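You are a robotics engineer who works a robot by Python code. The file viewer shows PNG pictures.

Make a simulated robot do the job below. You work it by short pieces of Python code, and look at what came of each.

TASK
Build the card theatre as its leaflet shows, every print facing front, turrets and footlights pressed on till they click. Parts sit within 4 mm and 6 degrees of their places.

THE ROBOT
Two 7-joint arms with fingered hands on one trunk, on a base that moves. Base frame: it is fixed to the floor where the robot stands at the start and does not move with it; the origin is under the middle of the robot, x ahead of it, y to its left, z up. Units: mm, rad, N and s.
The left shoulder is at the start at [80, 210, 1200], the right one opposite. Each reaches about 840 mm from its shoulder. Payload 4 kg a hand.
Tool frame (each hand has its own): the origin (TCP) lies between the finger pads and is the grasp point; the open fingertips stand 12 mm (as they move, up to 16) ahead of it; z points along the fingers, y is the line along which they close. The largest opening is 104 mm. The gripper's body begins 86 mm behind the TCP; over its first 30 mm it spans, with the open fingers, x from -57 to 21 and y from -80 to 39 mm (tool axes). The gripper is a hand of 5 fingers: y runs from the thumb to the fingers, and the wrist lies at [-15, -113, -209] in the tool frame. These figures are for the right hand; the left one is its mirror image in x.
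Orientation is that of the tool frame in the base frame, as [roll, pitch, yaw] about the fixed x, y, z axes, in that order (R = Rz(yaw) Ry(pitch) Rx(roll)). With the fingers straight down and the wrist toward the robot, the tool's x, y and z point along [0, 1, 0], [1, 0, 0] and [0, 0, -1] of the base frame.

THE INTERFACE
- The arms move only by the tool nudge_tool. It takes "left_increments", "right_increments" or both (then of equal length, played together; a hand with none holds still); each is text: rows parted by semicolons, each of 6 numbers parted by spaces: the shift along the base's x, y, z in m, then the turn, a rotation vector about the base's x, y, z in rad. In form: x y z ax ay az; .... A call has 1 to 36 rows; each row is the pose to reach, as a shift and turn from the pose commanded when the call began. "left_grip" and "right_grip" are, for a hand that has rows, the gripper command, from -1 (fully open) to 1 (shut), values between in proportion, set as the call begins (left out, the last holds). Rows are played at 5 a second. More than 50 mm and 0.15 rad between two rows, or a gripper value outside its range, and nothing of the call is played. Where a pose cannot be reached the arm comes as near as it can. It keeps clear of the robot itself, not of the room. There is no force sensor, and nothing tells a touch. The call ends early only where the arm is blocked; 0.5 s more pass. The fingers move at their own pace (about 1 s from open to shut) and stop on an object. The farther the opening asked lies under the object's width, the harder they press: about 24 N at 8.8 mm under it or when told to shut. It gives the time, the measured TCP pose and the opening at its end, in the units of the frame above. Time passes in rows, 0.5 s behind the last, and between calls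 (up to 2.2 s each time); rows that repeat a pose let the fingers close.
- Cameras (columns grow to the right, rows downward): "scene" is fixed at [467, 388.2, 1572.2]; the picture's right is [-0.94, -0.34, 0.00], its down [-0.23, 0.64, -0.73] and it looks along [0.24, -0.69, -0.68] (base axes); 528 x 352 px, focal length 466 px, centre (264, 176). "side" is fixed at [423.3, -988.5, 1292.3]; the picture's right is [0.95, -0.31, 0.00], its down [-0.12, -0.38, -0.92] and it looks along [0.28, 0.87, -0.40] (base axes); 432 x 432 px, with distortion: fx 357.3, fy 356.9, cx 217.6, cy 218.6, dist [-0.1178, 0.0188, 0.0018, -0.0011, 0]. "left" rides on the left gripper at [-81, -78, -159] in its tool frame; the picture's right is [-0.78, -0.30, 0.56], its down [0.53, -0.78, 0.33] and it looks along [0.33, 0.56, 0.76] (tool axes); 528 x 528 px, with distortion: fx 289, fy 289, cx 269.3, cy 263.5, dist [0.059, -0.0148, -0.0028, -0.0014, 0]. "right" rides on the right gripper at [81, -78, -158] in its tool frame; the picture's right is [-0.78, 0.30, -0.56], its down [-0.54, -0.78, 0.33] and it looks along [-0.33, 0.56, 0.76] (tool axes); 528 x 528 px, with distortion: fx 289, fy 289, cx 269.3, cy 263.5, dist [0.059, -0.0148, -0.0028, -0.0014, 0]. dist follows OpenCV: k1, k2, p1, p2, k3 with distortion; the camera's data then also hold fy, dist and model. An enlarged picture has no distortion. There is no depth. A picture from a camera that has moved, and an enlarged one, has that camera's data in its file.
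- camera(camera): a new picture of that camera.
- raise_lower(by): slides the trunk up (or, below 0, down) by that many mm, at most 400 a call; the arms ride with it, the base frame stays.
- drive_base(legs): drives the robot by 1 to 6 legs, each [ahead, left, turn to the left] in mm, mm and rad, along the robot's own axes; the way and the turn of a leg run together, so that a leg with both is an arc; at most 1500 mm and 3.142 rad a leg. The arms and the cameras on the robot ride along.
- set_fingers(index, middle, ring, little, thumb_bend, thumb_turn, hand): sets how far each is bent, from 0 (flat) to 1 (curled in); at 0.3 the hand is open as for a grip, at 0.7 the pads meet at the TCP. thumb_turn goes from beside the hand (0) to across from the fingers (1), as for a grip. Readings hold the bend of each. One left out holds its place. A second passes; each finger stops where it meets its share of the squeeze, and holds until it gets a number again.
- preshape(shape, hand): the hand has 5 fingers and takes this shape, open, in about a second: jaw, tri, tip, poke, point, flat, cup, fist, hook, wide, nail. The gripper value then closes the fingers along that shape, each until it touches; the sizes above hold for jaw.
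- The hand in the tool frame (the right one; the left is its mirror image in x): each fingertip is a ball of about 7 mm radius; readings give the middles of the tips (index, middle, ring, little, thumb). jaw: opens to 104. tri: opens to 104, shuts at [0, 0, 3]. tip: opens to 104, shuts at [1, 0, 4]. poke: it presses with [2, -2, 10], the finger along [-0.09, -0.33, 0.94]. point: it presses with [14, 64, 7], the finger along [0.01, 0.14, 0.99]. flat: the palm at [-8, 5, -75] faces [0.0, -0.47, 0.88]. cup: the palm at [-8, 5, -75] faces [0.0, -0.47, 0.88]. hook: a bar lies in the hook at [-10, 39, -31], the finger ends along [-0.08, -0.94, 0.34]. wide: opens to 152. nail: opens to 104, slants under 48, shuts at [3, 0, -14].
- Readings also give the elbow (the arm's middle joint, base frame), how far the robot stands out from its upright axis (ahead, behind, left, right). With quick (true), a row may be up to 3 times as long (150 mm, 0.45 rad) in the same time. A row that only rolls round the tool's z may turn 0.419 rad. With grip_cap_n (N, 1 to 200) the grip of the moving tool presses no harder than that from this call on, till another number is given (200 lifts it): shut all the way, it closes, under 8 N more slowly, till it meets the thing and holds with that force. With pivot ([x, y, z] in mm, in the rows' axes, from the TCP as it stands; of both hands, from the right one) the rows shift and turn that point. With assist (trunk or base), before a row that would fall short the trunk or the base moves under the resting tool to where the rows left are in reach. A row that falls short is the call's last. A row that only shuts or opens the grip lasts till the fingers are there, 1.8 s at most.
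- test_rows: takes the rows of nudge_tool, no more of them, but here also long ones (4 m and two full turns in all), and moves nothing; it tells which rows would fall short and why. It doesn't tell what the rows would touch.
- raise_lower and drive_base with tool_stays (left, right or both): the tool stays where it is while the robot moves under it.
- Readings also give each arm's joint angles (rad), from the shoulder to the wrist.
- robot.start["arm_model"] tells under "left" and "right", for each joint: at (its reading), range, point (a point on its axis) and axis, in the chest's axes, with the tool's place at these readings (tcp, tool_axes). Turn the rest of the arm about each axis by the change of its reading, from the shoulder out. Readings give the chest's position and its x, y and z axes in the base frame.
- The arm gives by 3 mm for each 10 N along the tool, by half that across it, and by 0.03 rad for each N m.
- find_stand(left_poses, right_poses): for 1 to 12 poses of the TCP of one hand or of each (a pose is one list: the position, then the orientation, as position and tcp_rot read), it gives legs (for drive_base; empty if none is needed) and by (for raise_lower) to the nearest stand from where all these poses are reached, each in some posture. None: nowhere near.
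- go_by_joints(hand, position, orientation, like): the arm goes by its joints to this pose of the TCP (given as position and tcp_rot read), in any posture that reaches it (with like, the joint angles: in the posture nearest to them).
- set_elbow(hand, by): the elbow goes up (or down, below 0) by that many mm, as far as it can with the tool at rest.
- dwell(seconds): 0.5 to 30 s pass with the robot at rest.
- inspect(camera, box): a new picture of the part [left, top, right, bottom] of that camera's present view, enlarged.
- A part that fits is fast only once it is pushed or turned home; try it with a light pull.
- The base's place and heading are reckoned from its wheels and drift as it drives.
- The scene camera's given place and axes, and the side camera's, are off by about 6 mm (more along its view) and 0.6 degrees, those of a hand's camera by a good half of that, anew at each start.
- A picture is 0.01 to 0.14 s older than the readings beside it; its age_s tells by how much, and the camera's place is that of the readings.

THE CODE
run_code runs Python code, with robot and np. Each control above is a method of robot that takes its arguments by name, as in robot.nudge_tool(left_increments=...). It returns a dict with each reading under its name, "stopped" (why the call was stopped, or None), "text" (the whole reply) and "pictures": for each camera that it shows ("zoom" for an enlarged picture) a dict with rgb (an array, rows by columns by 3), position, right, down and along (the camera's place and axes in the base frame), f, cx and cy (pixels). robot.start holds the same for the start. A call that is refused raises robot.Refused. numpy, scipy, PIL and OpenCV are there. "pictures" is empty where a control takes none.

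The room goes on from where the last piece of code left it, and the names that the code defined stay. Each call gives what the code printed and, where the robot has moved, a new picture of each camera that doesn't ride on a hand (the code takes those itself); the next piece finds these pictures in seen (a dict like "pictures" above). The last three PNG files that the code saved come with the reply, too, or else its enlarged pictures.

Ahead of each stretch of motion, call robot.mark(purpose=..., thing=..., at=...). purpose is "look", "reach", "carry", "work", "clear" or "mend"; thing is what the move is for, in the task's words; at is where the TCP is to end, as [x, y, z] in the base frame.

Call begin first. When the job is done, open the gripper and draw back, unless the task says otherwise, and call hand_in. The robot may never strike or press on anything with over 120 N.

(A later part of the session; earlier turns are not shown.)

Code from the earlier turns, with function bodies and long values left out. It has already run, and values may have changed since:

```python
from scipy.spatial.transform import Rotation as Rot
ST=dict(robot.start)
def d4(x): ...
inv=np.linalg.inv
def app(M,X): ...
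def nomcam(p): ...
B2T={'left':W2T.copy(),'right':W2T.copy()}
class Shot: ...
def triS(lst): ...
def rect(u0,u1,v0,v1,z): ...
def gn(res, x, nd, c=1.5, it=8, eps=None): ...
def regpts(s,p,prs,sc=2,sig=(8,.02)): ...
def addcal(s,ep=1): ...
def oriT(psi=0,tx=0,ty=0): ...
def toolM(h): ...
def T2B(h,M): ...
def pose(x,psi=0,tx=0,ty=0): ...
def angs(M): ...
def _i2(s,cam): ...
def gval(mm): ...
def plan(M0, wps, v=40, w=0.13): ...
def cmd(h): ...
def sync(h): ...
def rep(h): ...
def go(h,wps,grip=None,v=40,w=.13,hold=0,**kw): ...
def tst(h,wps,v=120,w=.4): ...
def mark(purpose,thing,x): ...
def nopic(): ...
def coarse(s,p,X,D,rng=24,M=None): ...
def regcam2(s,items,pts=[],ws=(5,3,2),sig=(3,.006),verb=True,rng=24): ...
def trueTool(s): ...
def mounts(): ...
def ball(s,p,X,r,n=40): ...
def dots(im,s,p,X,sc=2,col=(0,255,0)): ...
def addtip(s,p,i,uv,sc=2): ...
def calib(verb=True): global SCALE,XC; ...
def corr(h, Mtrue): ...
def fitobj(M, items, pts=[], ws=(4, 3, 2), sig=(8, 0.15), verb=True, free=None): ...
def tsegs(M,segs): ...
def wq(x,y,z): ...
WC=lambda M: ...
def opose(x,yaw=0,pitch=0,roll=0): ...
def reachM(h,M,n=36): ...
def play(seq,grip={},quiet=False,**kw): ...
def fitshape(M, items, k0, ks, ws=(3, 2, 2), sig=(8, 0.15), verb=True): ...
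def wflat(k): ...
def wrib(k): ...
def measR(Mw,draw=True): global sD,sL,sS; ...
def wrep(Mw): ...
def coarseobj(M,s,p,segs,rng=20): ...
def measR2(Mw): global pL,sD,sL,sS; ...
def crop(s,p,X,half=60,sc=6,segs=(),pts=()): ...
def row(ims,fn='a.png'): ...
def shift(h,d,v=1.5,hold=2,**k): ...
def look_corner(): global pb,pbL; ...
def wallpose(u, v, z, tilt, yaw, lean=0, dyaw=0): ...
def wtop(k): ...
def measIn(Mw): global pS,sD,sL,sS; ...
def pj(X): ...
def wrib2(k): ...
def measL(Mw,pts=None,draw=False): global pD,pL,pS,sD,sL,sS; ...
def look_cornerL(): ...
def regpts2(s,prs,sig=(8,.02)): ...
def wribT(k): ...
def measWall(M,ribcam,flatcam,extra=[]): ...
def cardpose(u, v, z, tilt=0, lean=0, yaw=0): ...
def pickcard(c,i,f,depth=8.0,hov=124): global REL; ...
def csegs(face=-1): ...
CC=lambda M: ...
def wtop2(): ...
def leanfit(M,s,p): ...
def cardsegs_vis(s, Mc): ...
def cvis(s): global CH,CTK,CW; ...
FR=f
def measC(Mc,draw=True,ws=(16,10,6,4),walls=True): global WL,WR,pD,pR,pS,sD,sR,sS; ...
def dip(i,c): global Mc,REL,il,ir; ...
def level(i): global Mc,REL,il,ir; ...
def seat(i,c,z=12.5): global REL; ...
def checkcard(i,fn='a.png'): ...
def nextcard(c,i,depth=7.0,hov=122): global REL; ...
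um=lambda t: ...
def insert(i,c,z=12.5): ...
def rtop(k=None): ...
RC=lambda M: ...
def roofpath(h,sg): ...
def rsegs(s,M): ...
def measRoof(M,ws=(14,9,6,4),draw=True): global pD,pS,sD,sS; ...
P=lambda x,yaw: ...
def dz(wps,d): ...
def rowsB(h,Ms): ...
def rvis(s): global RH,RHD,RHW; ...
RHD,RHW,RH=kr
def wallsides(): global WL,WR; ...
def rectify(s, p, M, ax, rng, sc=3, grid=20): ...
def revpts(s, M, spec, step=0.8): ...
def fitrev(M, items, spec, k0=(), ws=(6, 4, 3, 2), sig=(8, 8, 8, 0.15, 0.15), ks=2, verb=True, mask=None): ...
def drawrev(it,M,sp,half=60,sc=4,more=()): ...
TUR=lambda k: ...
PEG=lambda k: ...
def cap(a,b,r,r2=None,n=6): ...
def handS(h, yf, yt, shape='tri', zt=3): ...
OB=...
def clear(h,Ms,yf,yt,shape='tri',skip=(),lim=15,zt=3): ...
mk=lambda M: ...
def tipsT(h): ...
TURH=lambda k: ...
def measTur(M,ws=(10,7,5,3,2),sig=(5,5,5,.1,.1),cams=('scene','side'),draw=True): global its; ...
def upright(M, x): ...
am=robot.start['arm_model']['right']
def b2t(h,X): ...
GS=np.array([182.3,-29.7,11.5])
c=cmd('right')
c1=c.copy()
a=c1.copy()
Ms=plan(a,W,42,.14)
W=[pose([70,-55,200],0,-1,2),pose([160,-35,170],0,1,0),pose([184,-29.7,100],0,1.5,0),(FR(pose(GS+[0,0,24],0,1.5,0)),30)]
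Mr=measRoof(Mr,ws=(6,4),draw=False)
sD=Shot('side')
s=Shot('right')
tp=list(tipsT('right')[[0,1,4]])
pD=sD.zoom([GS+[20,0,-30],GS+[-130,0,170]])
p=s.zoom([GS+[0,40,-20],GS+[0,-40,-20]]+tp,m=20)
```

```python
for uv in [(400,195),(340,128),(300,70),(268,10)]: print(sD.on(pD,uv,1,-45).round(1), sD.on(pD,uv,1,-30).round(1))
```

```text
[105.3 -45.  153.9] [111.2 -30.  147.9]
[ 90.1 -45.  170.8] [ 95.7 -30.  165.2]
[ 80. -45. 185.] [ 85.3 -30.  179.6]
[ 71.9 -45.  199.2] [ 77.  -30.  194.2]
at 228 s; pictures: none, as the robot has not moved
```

```python
Gt=FR(pose(GS+[0.3,-1,0.3],0,1,0))
go('right',[(Gt,12)],hold=0)
r=go('right',[Gt],grip=1,hold=1,grip_cap_n=9)
print(np.array(ST['right_fingertips']),ST['right_bend'])
sS=Shot('scene'); sD=Shot('side'); s=Shot('right'); tp=list(tipsT('right')[[0,1,4]])
pD=sD.zoom([GS]); p=s.zoom([GS+[0,40,-20],GS+[0,-40,-20]]+tp,m=20)
row([sD.draw(pD,[],None,2,tp),s.draw(p,[],None,1.7,tp)],'a.png')
```

```text
right t 229.1 at [183.5 -28.6  12.5] [-0.5  1.4  0.1] read-cmd [-0.7  2.2  0.9] [-0.04  0.11 -0.05] gap 33.7 q [ 0.2   0.94 -1.61  0.96  0.42 -0.88  1.22]
right t 231.2 at [183.8 -28.4  12.5] [-0.5  1.4  0.1] read-cmd [-0.4  2.4  0.9] [-0.04  0.11 -0.11] gap 0.1 q [ 0.2   0.94 -1.61  0.96  0.42 -0.88  1.22]
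[[  8.8   5.2   5.3]
 [ -8.9   5.7   2.8]
 [-25.3  -7.3 -57.9]
 [-36.3  -8.7 -65. ]
 [  0.3  -6.3   3.7]] [0.69, 0.7, 0.97, 0.98, 0.7, 1.0]
at 231 s; pictures: scene, side, a.png
```

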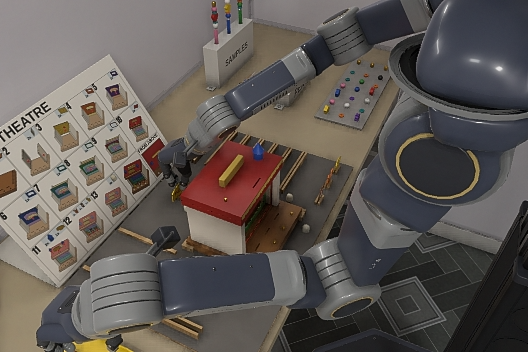

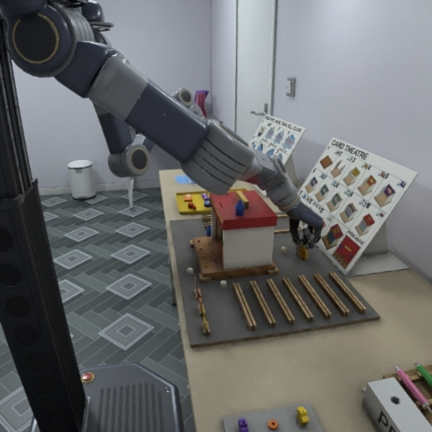

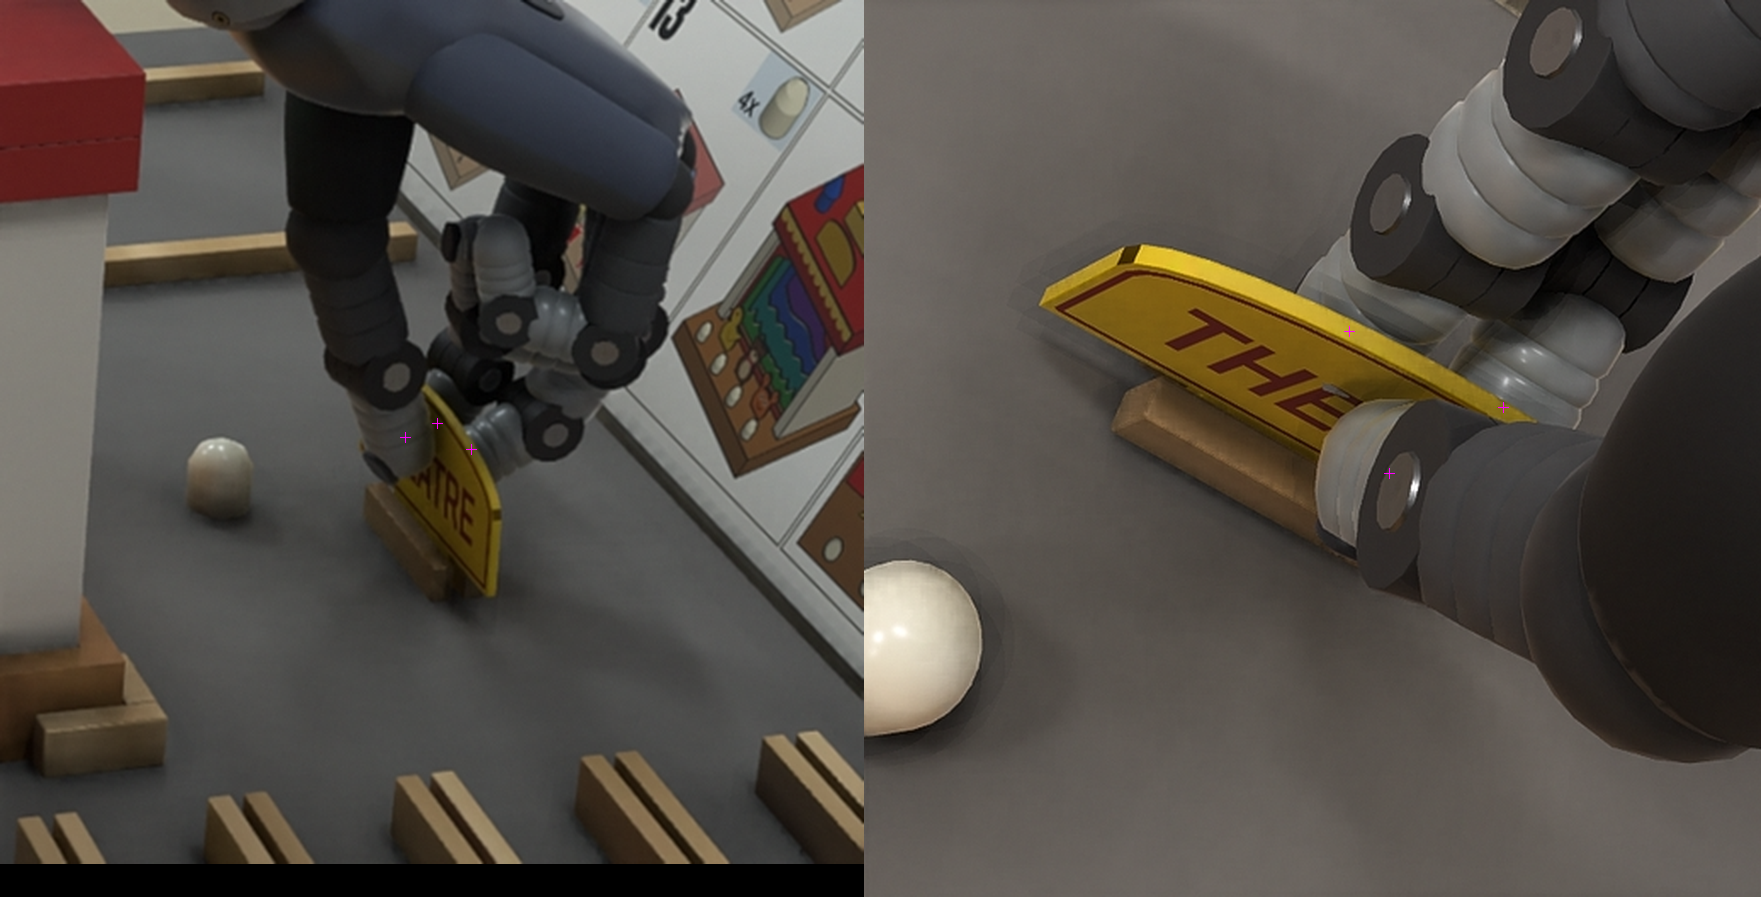

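```python
c=cmd('right'); a=c.copy(); a[2,3]+=18
SL=app(Mr,(-50.1,0,0)); print(SL)
tgt=FR(pose(SL+[0,0,39],0,-5.8,0))
W=[(a,9),pose([180,-27,110],0,0,0),pose([160,-22,180],0,-2,0),pose([95,-10,210],0,-4,0),pose([0,0,208],0,-5.8,0),FR(pose(SL+[0,0,58],0,-5.8,0)),(tgt,14)]
Ms=plan(c,W,42,.14); clear('right',Ms,6,-7,lim=20,skip=['signst'])
if tst('right',W,42,.14):
    mark('carry','sign',SL+[0,0,23]); go('right',W,v=42,w=.14,hold=1)
    sS=Shot('scene'); sD=Shot('side'); s=Shot('right'); X=SL+[0,0,18]
    its=[(q,q.zoom([X+[0,36,25],X-[0,36,20],X+[0,36,-20],X+[0,-36,25]],m=4 if q.cam!='right' else 10)) for q in (sS,sD,s)]
    row([crop(q,p,X,h,sc)[0] for (q,p),h,sc in zip(its,(150,130,260),(2.1,2.4,1.3))])
    print(np.array(ST['right_fingertips']),ST['right_bend'])
```

```text
[-27.851   0.831 131.223]
13 rows; near: {('wrist', 'roof'): (14.8, 0)}
13 every row is in reach
right t 234.4 at [-26.4   2.3 170.7] [-0.1 -5.6  0. ] read-cmd [-0.2  1.5  0.7] [-0.1  -0.03  0.29] gap 0.1 q [ 0.31  1.   -1.81  2.01  0.22 -1.74  1.67]
[[  9.4   4.3   4.8]
 [ -8.9   5.7   2.8]
 [-25.   -3.6 -66.5]
 [-36.7  -4.7 -70.9]
 [  0.3  -6.3   3.7]] [0.69, 0.7, 1.0, 1.0, 0.7, 1.0]
at 234 s; pictures: scene, side, a.png
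```

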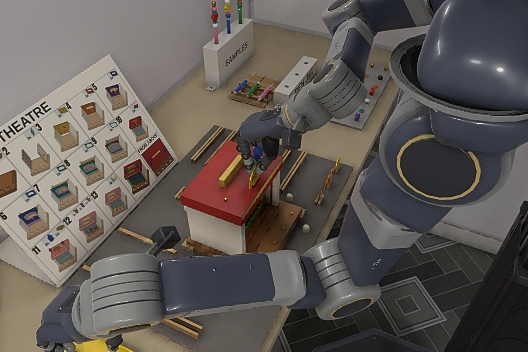

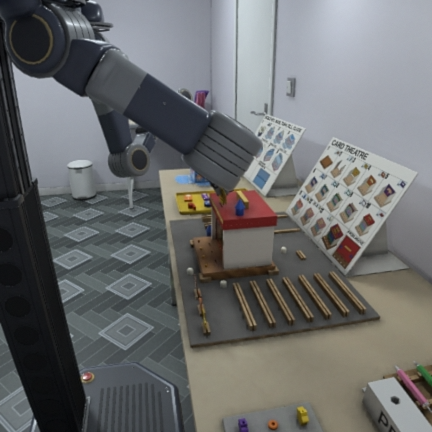

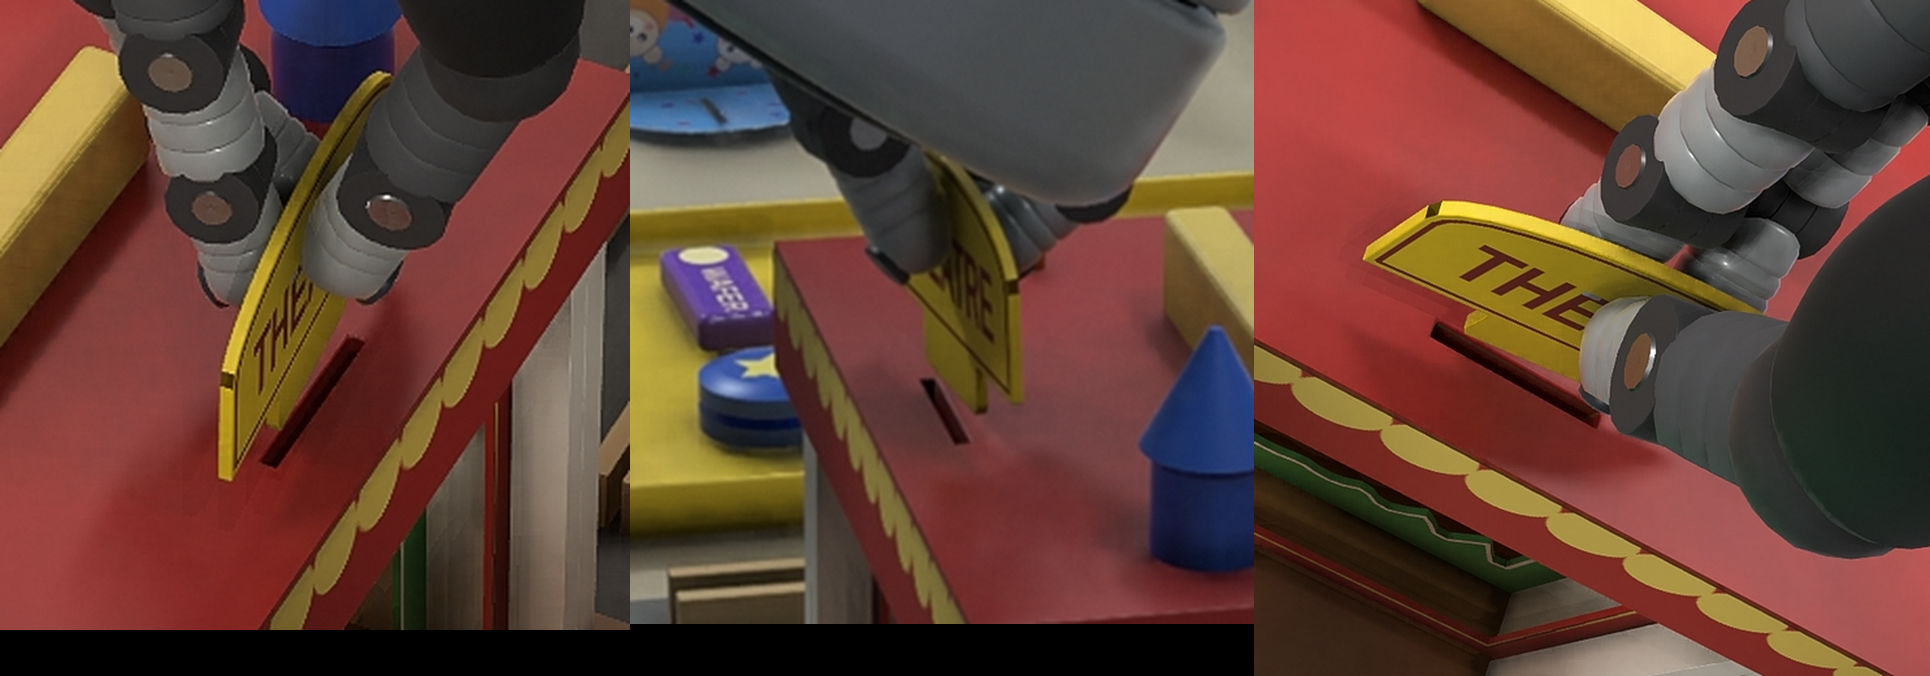

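```python
(sS,pS),(sD,pD),(s,p)=its
slotsegs=lambda k:rect(-k[0],k[0],-k[1],k[1],0)
```

```text
at 234 s; pictures: none, as the robot has not moved
```

```python
Msl,ksl=fitshape(opose(SL,0.16),[(sS,pS,slotsegs),(sD,pD,slotsegs)],[1.35,15.2],[.3,.6],ws=(4,3,2,2),sig=(2,.004))
RS=tsegs(Msl,slotsegs(ksl)); FE=tsegs(Mr,[((-RHD,-50,0),(-RHD,60,0))])
regcam2(s,[(p,RS+FE)],ws=(8,5,3,2),rng=0)
def signsegs(cam):
    def f(k):
        t,w,tw,td=k
        sd=1 if cam!='side' else -1
        sg=[((-t,sd*w,0),(-t,sd*w,16)),((t,sd*w,0),(t,sd*w,16)),((-t,sd*w,0),(-t,sd*(tw+2),0)),((-t,sd*tw,-3),(-t,sd*tw,-td+1))]
        if cam=='right': sg+=[((-t,tw-1,-td),(-t,-6,-td))]
        else: sg+=[((-t,tw-1,-td),(-t,-tw+1,-td))]
        if cam=='side': sg+=[((-t,tw,-3),(-t,tw,-td+1)),((t,-tw,-4),(t,-tw,-td+1))]
        return sg
    return f
P1=triS([(sS,pS,crop(sS,pS,X,150,2.1)[1] and (0,0))]) if False else None
Mg=opose(SL+[1.8,1,16.5],0,-3,0); kg=[1.15,34.6,14.6,10]
row([crop(q,pp,X,h,sc,segs=tsegs(Mg,signsegs(q.cam)(kg))+RS)[0] for (q,pp),h,sc in zip(its,(120,110,200),(2.7,2.9,1.7))])
```

```text
fit ['scene 28/28', 'side 16/28'] pos [-27.15   0.95 131.15] zyx [ 0.18 -0.   -0.02] k [ 1.51 15.41]
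right reg n 40 inl 36 med 0.11 shift [-3.37  1.09  4.32] [0.04 0.08 0.02] []
at 234 s; pictures: a.png
```

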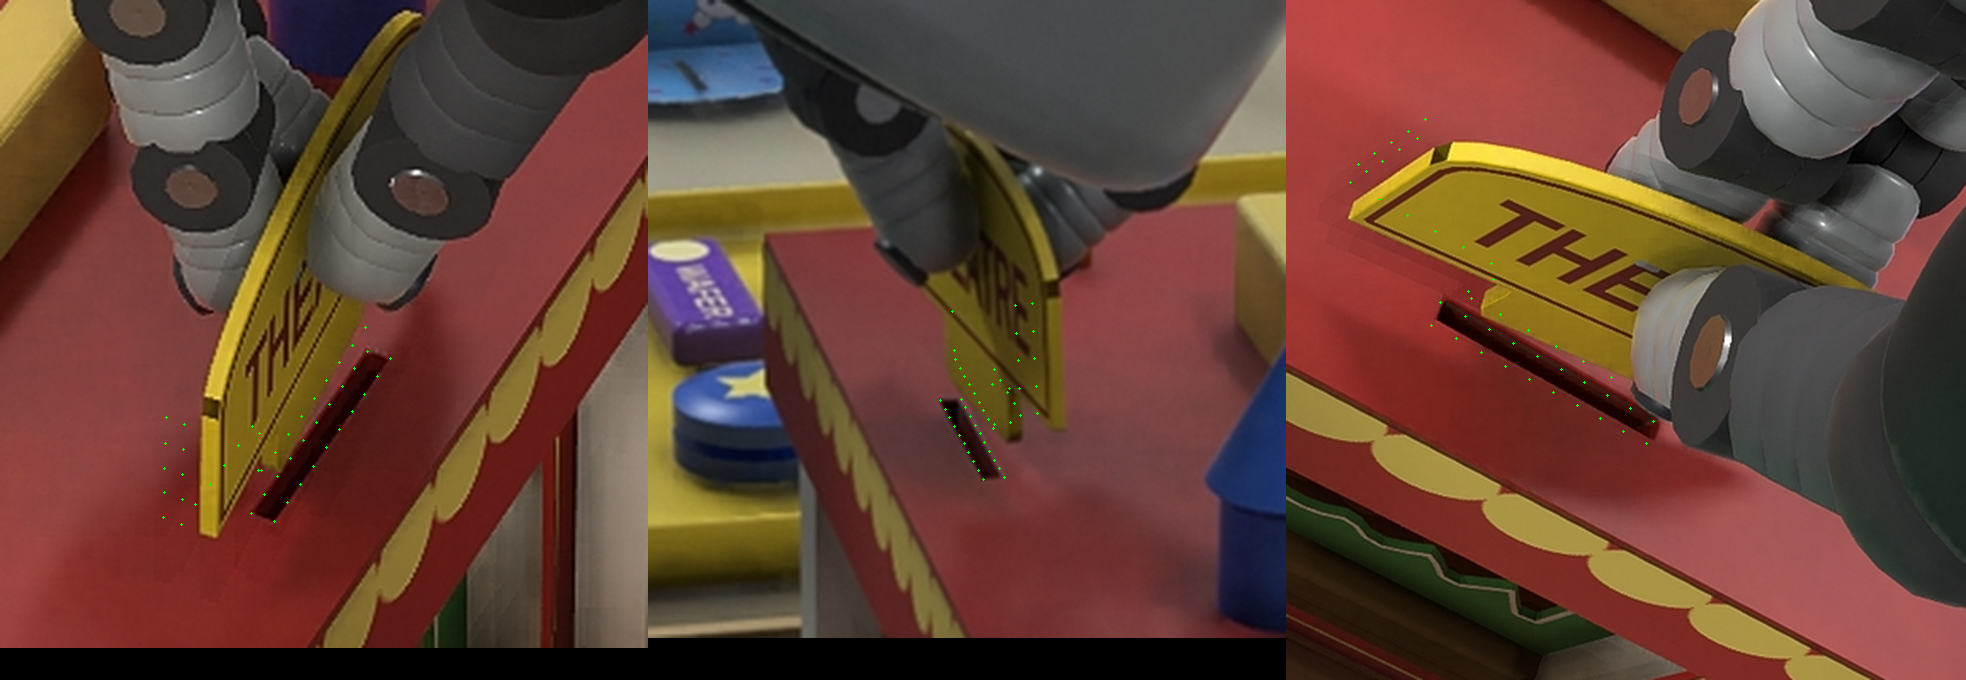

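```python
Q=[crop(q,pp,X,h,sc)[1] for (q,pp),h,sc in zip(its,(120,110,200),(2.7,2.9,1.7))]
u2=lambda uv,off,sc:((uv[0]-off)/sc*2,uv[1]/sc*2)
t,w,tw,td=kg
s=Shot('right'); p=its[2][1]; its[2]=(s,p)
regcam2(s,[(p,RS)],ws=(8,5,3,2),rng=0,sig=(1.5,.004))
pts=[(sS,Q[0],(-t,w,0),u2((218,538),0,2.7)),(sS,Q[0],(-t,w,17),u2((221,417),0,2.7)),(sS,Q[0],(-t,tw,-td),u2((281,472),0,2.7)),
     (sD,Q[1],(-t,-w,0),u2((1053,430),648,2.9)),(sD,Q[1],(-t,-w,17),u2((1047,297),648,2.9)),(sD,Q[1],(-t,-tw,-td),u2((1010,441),648,2.9)),(sD,Q[1],(-t,tw,-td),u2((947,362),648,2.9)),
     (s,Q[2],(-t,w,0),u2((1349,216),1286,1.7)),(s,Q[2],(-t,w,17),u2((1430,164),1286,1.7)),(s,Q[2],(-t,tw,-td),u2((1483,314),1286,1.7))]
Mg=fitobj(Mg,[],pts)
Mg,kg2=fitshape(Mg,[(q,pp,signsegs(q.cam)) for q,pp in its],kg,[.2,.5,.5,.5],ws=(4,3,2,2))
row([crop(q,pp,X,h,sc,segs=tsegs(Mg,signsegs(q.cam)(kg2))+RS)[0] for (q,pp),h,sc in zip(its,(120,110,200),(2.7,2.9,1.7))])
```

```text
right reg n 12 inl 11 med 0.03 shift [0.69 0.   0.39] [ 0.07  0.04 -0.01] []
fit [] [-5.9 -6.8 -6.6 -1.8 -5.2 -1.2 -0.5 -4.   0.7  1.5  0.5 -2.4  2.4 -0.2  1.7  3.  -1.1  4.7 -6.2  4.5] pos [-24.98   0.36 147.65] zyx [ 4.77 -1.72  0.14]
fit ['scene 8/22', 'side 16/24', 'right 21/27'] pos [-25.27   0.94 148.4 ] zyx [4.4  0.14 1.09] k [ 1.14 34.35 15.05 10.15]
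at 234 s; pictures: a.png
```

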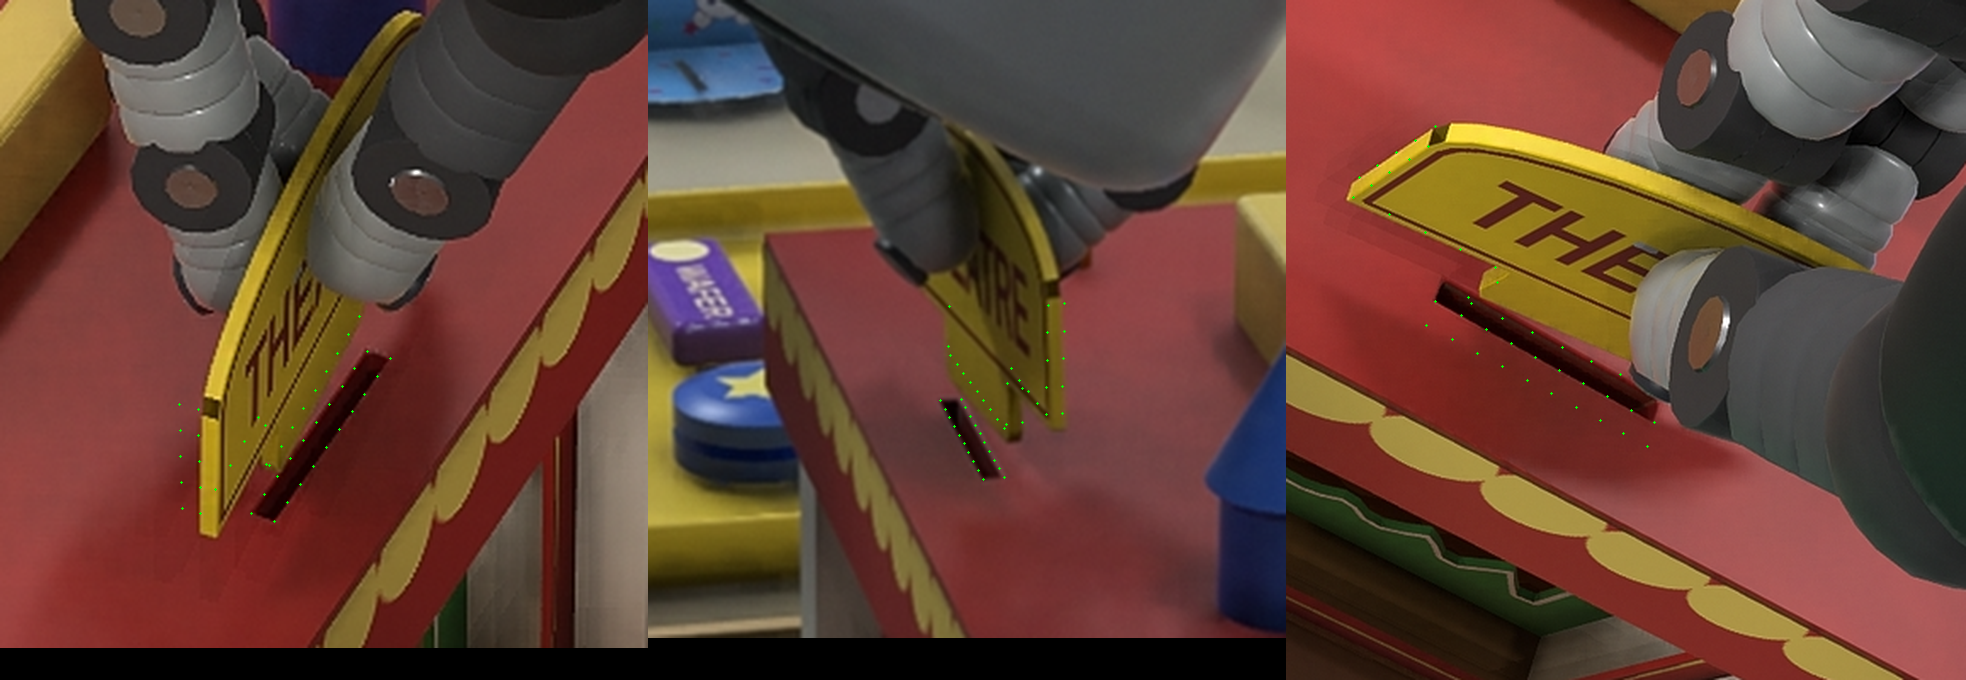

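```python
s=Shot('right'); its[2]=(s,p)
regcam2(s,[(p,RS+FE)],ws=(8,5,3,2),rng=0)
pts=[((s,)+q[1:] if q[0].cam=='right' else q) for q in pts]
M1=fitobj(Mg,[],pts[:7]); M2=fitobj(Mg,[],pts)
M1,k1=fitshape(M1,[(q,pp,signsegs(q.cam)) for q,pp in its[:2]],kg,[.2,.5,.5,.5],ws=(3,2,2))
Mg,kg2=fitshape(M2,[(q,pp,signsegs(q.cam)) for q,pp in its],kg,[.2,.5,.5,.5],ws=(4,3,2,2))
row([crop(q,pp,X,h,sc,segs=tsegs(Mg,signsegs(q.cam)(kg2))+RS)[0] for (q,pp),h,sc in zip(its,(120,110,200),(2.7,2.9,1.7))])
```

```text
right reg n 40 inl 36 med 0.11 shift [-3.37  1.09  4.32] [0.04 0.08 0.02] []
fit [] [ 0.4 -3.5 -0.1  1.8 -1.   1.2 -0.4 -2.9  0.6  2.6 -0.6 -0.9 -0.7  1.8] pos [-25.95   0.24 147.04] zyx [ 6.5  -2.   -0.14]
fit [] [-1.7 -4.9 -3.2  0.4 -1.5 -0.4 -0.6 -3.7  1.   1.6 -0.5 -1.2  0.5  1.9  3.5  1.5 -1.3  2.3 -5.   0.5] pos [-25.61  -0.18 147.24] zyx [ 5.61 -1.   -0.61]
fit ['scene 28/31', 'side 31/35'] pos [-25.96  -0.14 147.58] zyx [ 5.99 -1.79 -0.69] k [ 1.01 34.29 14.53 11.32]
fit ['scene 29/31', 'side 31/37', 'right 20/26'] pos [-26.19   0.37 148.26] zyx [ 6.18 -2.11  0.48] k [ 1.01 34.97 14.44 11.7 ]
at 234 s; pictures: a.png
```

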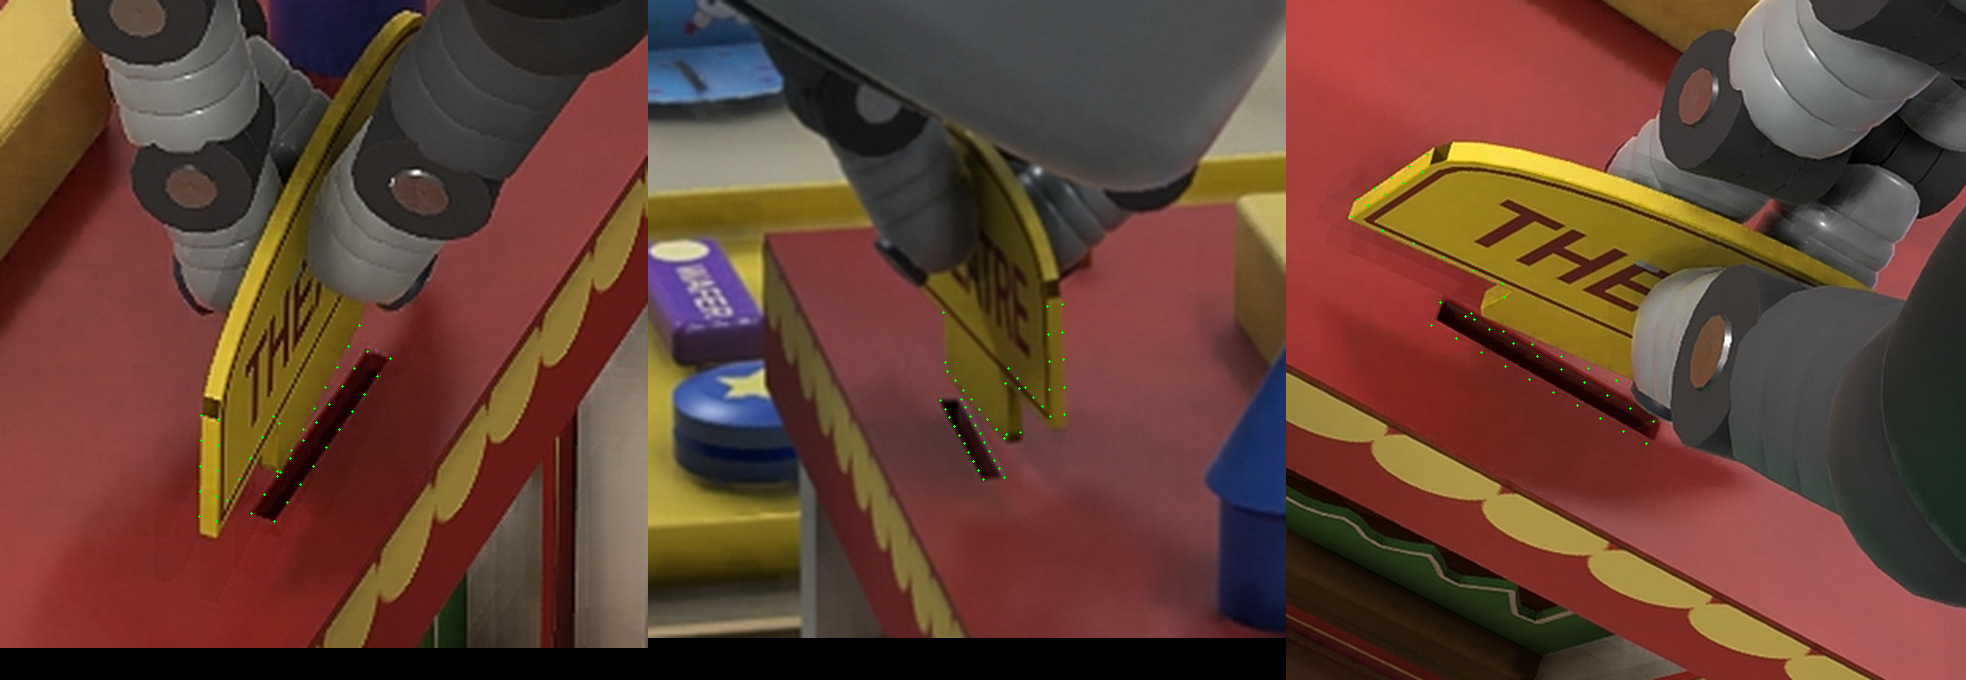

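```python
Xc=SL+[0,0,6]
C=[crop(sS,pS,SL+[0,8,8],70,7),crop(sD,pD,SL+[2,-6,10],60,8)]
row([c[0] for c in C],'a.png')
ph=s.zoom([SL+[0,0,8]]); C.append(crop(s,ph,SL+[0,0,8],260,2.4)); C[2][0].save('b.png')
```

```text
at 234 s; pictures: a.png, b.png
```

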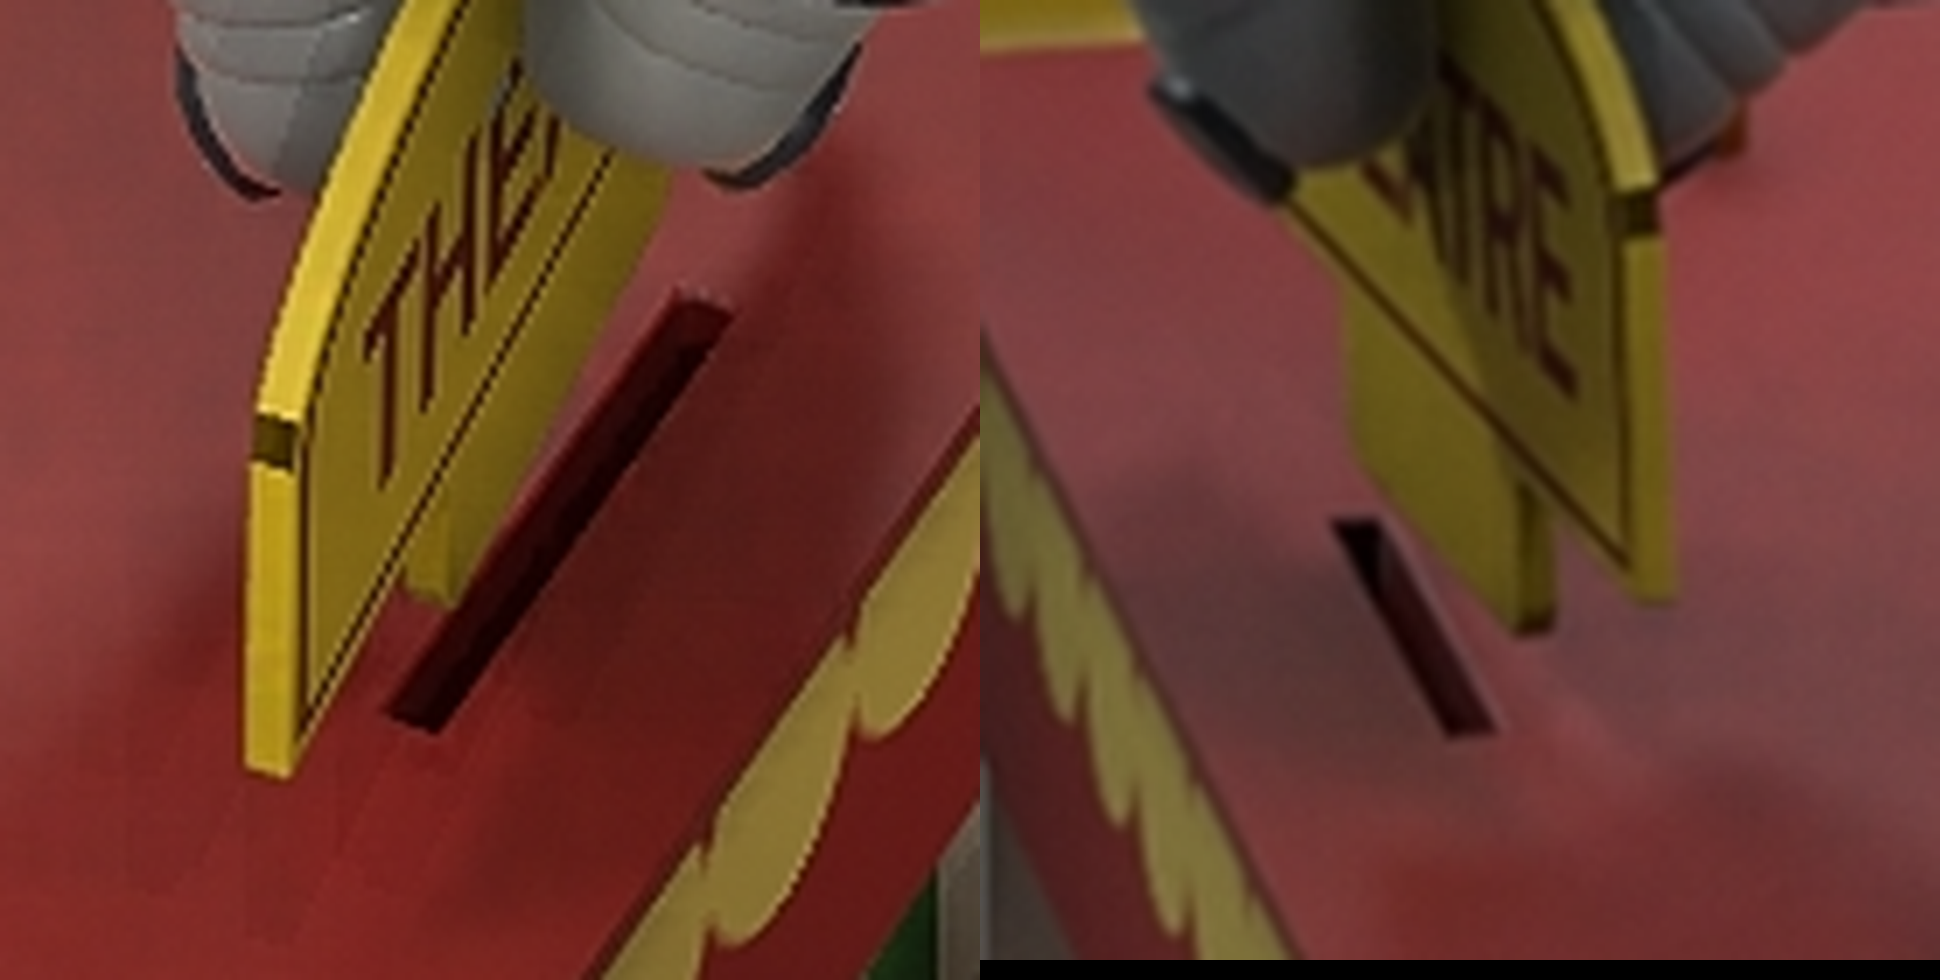

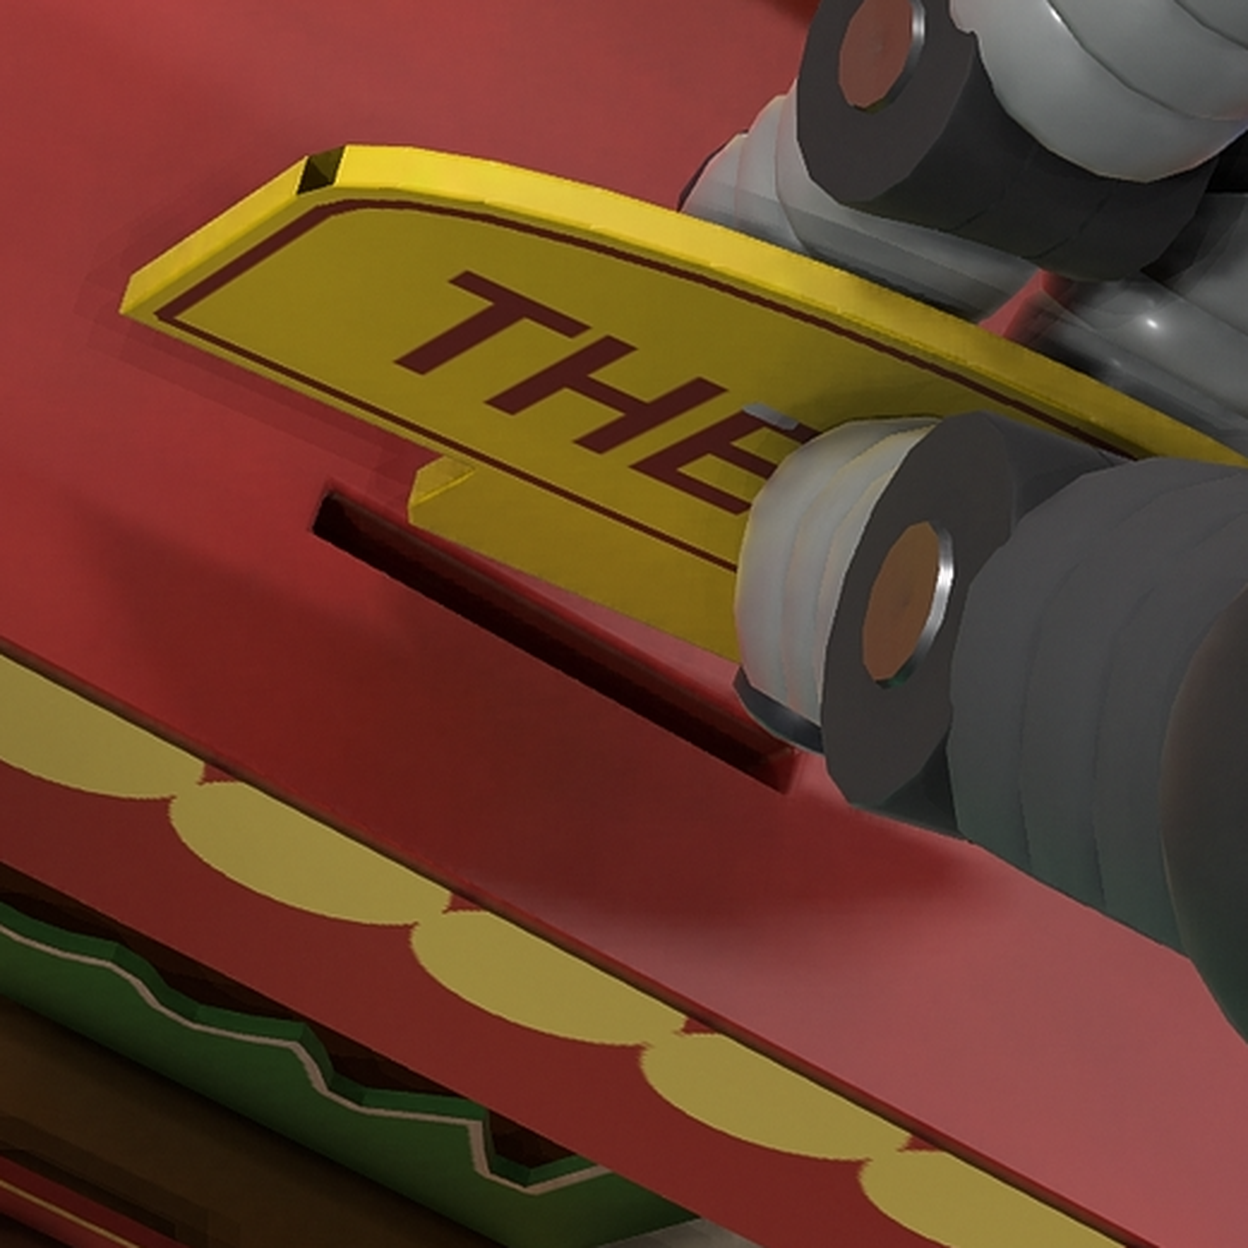

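```python
def bundle(M,k0,ks,obs,sh=None,sig=(8,.2),hs=(1.5,.004)):
    # obs: (shot, picture, scale, x offset, 'o' (object frame) or 'w' (T frame), point as function of k, pixel)
    M0=M.copy(); k0=np.array(k0,float); H0=sh.M.copy() if sh else None
    def res(y):
        Mx=M0@d4(y[:6]); k=k0+y[12:]; r=[]
        for q,pp,sc,off,fr,f,uv in obs:
            X=np.array(f(k) if callable(f) else f,float); X=app(Mx,X) if fr=='o' else X
            r.append((q.pr(pp,X,H0@d4(y[6:12]) if q is sh else None)-(np.array(uv)-[off,0])/sc)/(.9 if q is sh else .5))
        return np.concatenate(r+[y[:3]/sig[0],y[3:6]/sig[1],y[6:9]/hs[0],y[9:12]/hs[1],y[12:]/ks])
    y,H=gn(res,np.zeros(12+len(k0)),2*len(obs),c=2,it=15); M=M0@d4(y[:6]); k=k0+y[12:]
    if sh: sh.M=H0@d4(y[6:12])
    print('pos',M[:3,3].round(2),'zyx',Rot.from_matrix(M[:3,:3]).as_euler('ZYX',degrees=True).round(2),'k',k.round(2),'cam',y[6:9].round(1),'\nres',np.linalg.norm(res(y)[:2*len(obs)].reshape(-1,2),axis=1).round(1))
    return M,k
# k: t,w,h,tw,td,ch, slot u,v,hw,hl
Pl=lambda a,b,c:(lambda k:(a*k[0],b*k[1],c*k[2]))
Tb=lambda a,b,lv:(lambda k:(a*k[0],b*(k[3]-(k[5] if lv==2 else 0)),(0,k[5]-k[4],-k[4])[lv]))
Sl=lambda a,b:(lambda k:(k[6]+a*k[8]-b*k[9]*.003,k[7]+b*k[9],131.15))
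s=Shot('right'); A=(sS,C[0][1],7,0); B=(sD,C[1][1],8,980); Hh=(s,C[2][1],2.4,0)
obs=[A+('o',f,uv) for f,uv in [(Pl(-1,1,0),(292,779)),(Pl(1,1,0),(245,768)),(Pl(-1,1,1),(297,472)),(Pl(1,1,1),(251,460)),(Tb(-1,1,1),(447,601)),(Tb(1,1,1),(402,587)),(Tb(-1,1,2),(456,606)),(Tb(-1,-1,2),(661,222))]]
obs+=[A+('w',f,uv) for f,uv in [(Sl(1,1),(382,712)),(Sl(-1,1),(435,735)),(Sl(-1,-1),(737,314)),(Sl(1,-1),(680,291))]]
obs+=[B+('o',f,uv) for f,uv in [(Pl(-1,-1,0),(1637,605)),(Pl(1,-1,0),(1677,602)),(Pl(-1,-1,1),(1622,238)),(Pl(1,-1,1),(1663,234)),(Tb(-1,-1,2),(1513,635)),(Tb(1,-1,2),(1553,631)),(Tb(-1,-1,1),(1520,615)),(Tb(-1,1,2),(1358,467))]]
obs+=[B+('w',f,uv) for f,uv in [(Sl(-1,1),(1328,521)),(Sl(1,1),(1376,518)),(Sl(-1,-1),(1451,738)),(Sl(1,-1),(1499,735))]]
obs+=[Hh+('o',f,uv) for f,uv in [(Pl(-1,1,0),(120,313)),(Pl(1,1,0),(129,276)),(Pl(-1,1,1),(297,195)),(Pl(1,1,1),(305,156)),(Tb(-1,1,1),(409,509)),(Tb(-1,1,2),(412,524)),(Tb(1,1,1),(415,471)),(Tb(-1,1,0),(474,468))]]
obs+=[Hh+('w',f,uv) for f,uv in [(Sl(1,1),(329,487)),(Sl(-1,1),(310,531)),(Sl(-1,-1),(785,794)),(Sl(1,-1),(801,748))]]
Mg,kS=bundle(M1,[1,34.6,17,14.8,10,1.2,-27.2,.9,1.3,15.2],np.array([.3,1,2,1,1.5,.5,2,2,.5,1]),obs,s,hs=(2.5,.005))
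print('tab bottom ends',app(Mg,(0,kS[3],-kS[4])).round(2),app(Mg,(0,-kS[3],-kS[4])).round(2))
```

```text
pos [-25.86  -0.21 145.28] zyx [ 5.97 -2.43 -0.92] k [  1.02  34.5   19.22  14.69   9.22   1.46 -27.23   0.91   1.37  15.37] cam [ 0.2  1.6 -1.1] 
res [0.7 0.4 0.5 0.2 0.8 1.4 0.4 0.  1.2 1.2 0.2 1.7 0.3 0.5 0.4 0.2 0.4 0.7 0.7 1.5 1.1 2.  0.2 1.1 1.  0.9 1.1 1.1 2.4 1.8 0.2 1.2 1.  0.1 0.4 0.6]
tab bottom ends [-26.98  14.3  135.83] [-23.94 -14.93 136.3 ]
at 234 s; pictures: none, as the robot has not moved
```

```python
REL=inv(Mg)@cmd('right'); SL=np.array([kS[6],kS[7],131.15])
Tg=opose(SL+[0,0,kS[4]+1.5],0.18,0,0)
go('right',[(Tg@REL,3)],w=.04,hold=1)
def sgsegs(cam,k=kS,low=True):
    t,w,h,tw,td,ch=k[:6]
    if cam=='scene': sg=[((t,w,0),(t,w,h)),((-t,w,0),(-t,w,h)),((t-1.2,w,0),(-t+1.2,w,0)),((t+.6,w,h),(-t-.6,w,h))]+([((-t,tw-ch,-td),(-t,-tw+ch,-td))] if low else [])
    elif cam=='side': sg=[((t,-w,0),(t,-w,h)),((t+.6,-w,0),(-t-.6,-w,0)),((t+.6,-w,h),(-t-.6,-w,h)),((t,-tw,-2),(t,-tw,-td+ch)),((-t,tw,-1),(-t,tw,-td+ch))]+([((-t,tw-ch,-td),(-t,-tw+ch,-td))] if low else [])
    else: sg=[((t,w,0),(t,w,h)),((-t,w,0),(-t,tw+2,0))]+([((-t,tw-ch,-td),(-t,-4,-td))] if low else [])
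    return sg
def look3(X,h='right',halves=(70,60,230),sc=(4.5,5.2,1.45),segs=None,pts=()):
    global its,C
    its=[(q,q.zoom([X])) for q in map(Shot,('scene','side',h))]
    C=[crop(q,pp,X,hh,k,segs=(segs(q.cam) if segs else ()),pts=pts) for (q,pp),hh,k in zip(its,halves,sc)]; row([c[0] for c in C])
look3(SL+[0,0,5])
Mg=fitobj(Tg,[(q,pp,sgsegs(q.cam)) for q,pp in its[:2]],ws=(5,3,2,2),sig=(2,.03))
print('tab bottom ends - slot',(app(Mg,(0,kS[3],-kS[4]))-SL).round(2),(app(Mg,(0,-kS[3],-kS[4]))-SL).round(2))
row([crop(q,pp,SL+[0,0,12],90,5,segs=tsegs(Mg,sgsegs(q.cam)))[0] for q,pp in its[:2]],'b.png')
```

```text
right t 235.5 at [-27.1   2.3 166.9] [-6.4 -2.8  0.7] read-cmd [-0.7  0.8  0.3] [-0.03  0.27 -0.17] gap 0.1 q [ 0.28  0.96 -1.74  1.97  0.26 -1.8   1.71]
fit ['scene 25/28', 'side 22/25'] [] pos [-27.4    1.15 141.95] zyx [0.06 0.07 0.24]
tab bottom ends - slot [-0.2  14.98  1.64] [ -0.17 -14.41   1.51]
at 236 s; pictures: scene, side, a.png, b.png
```

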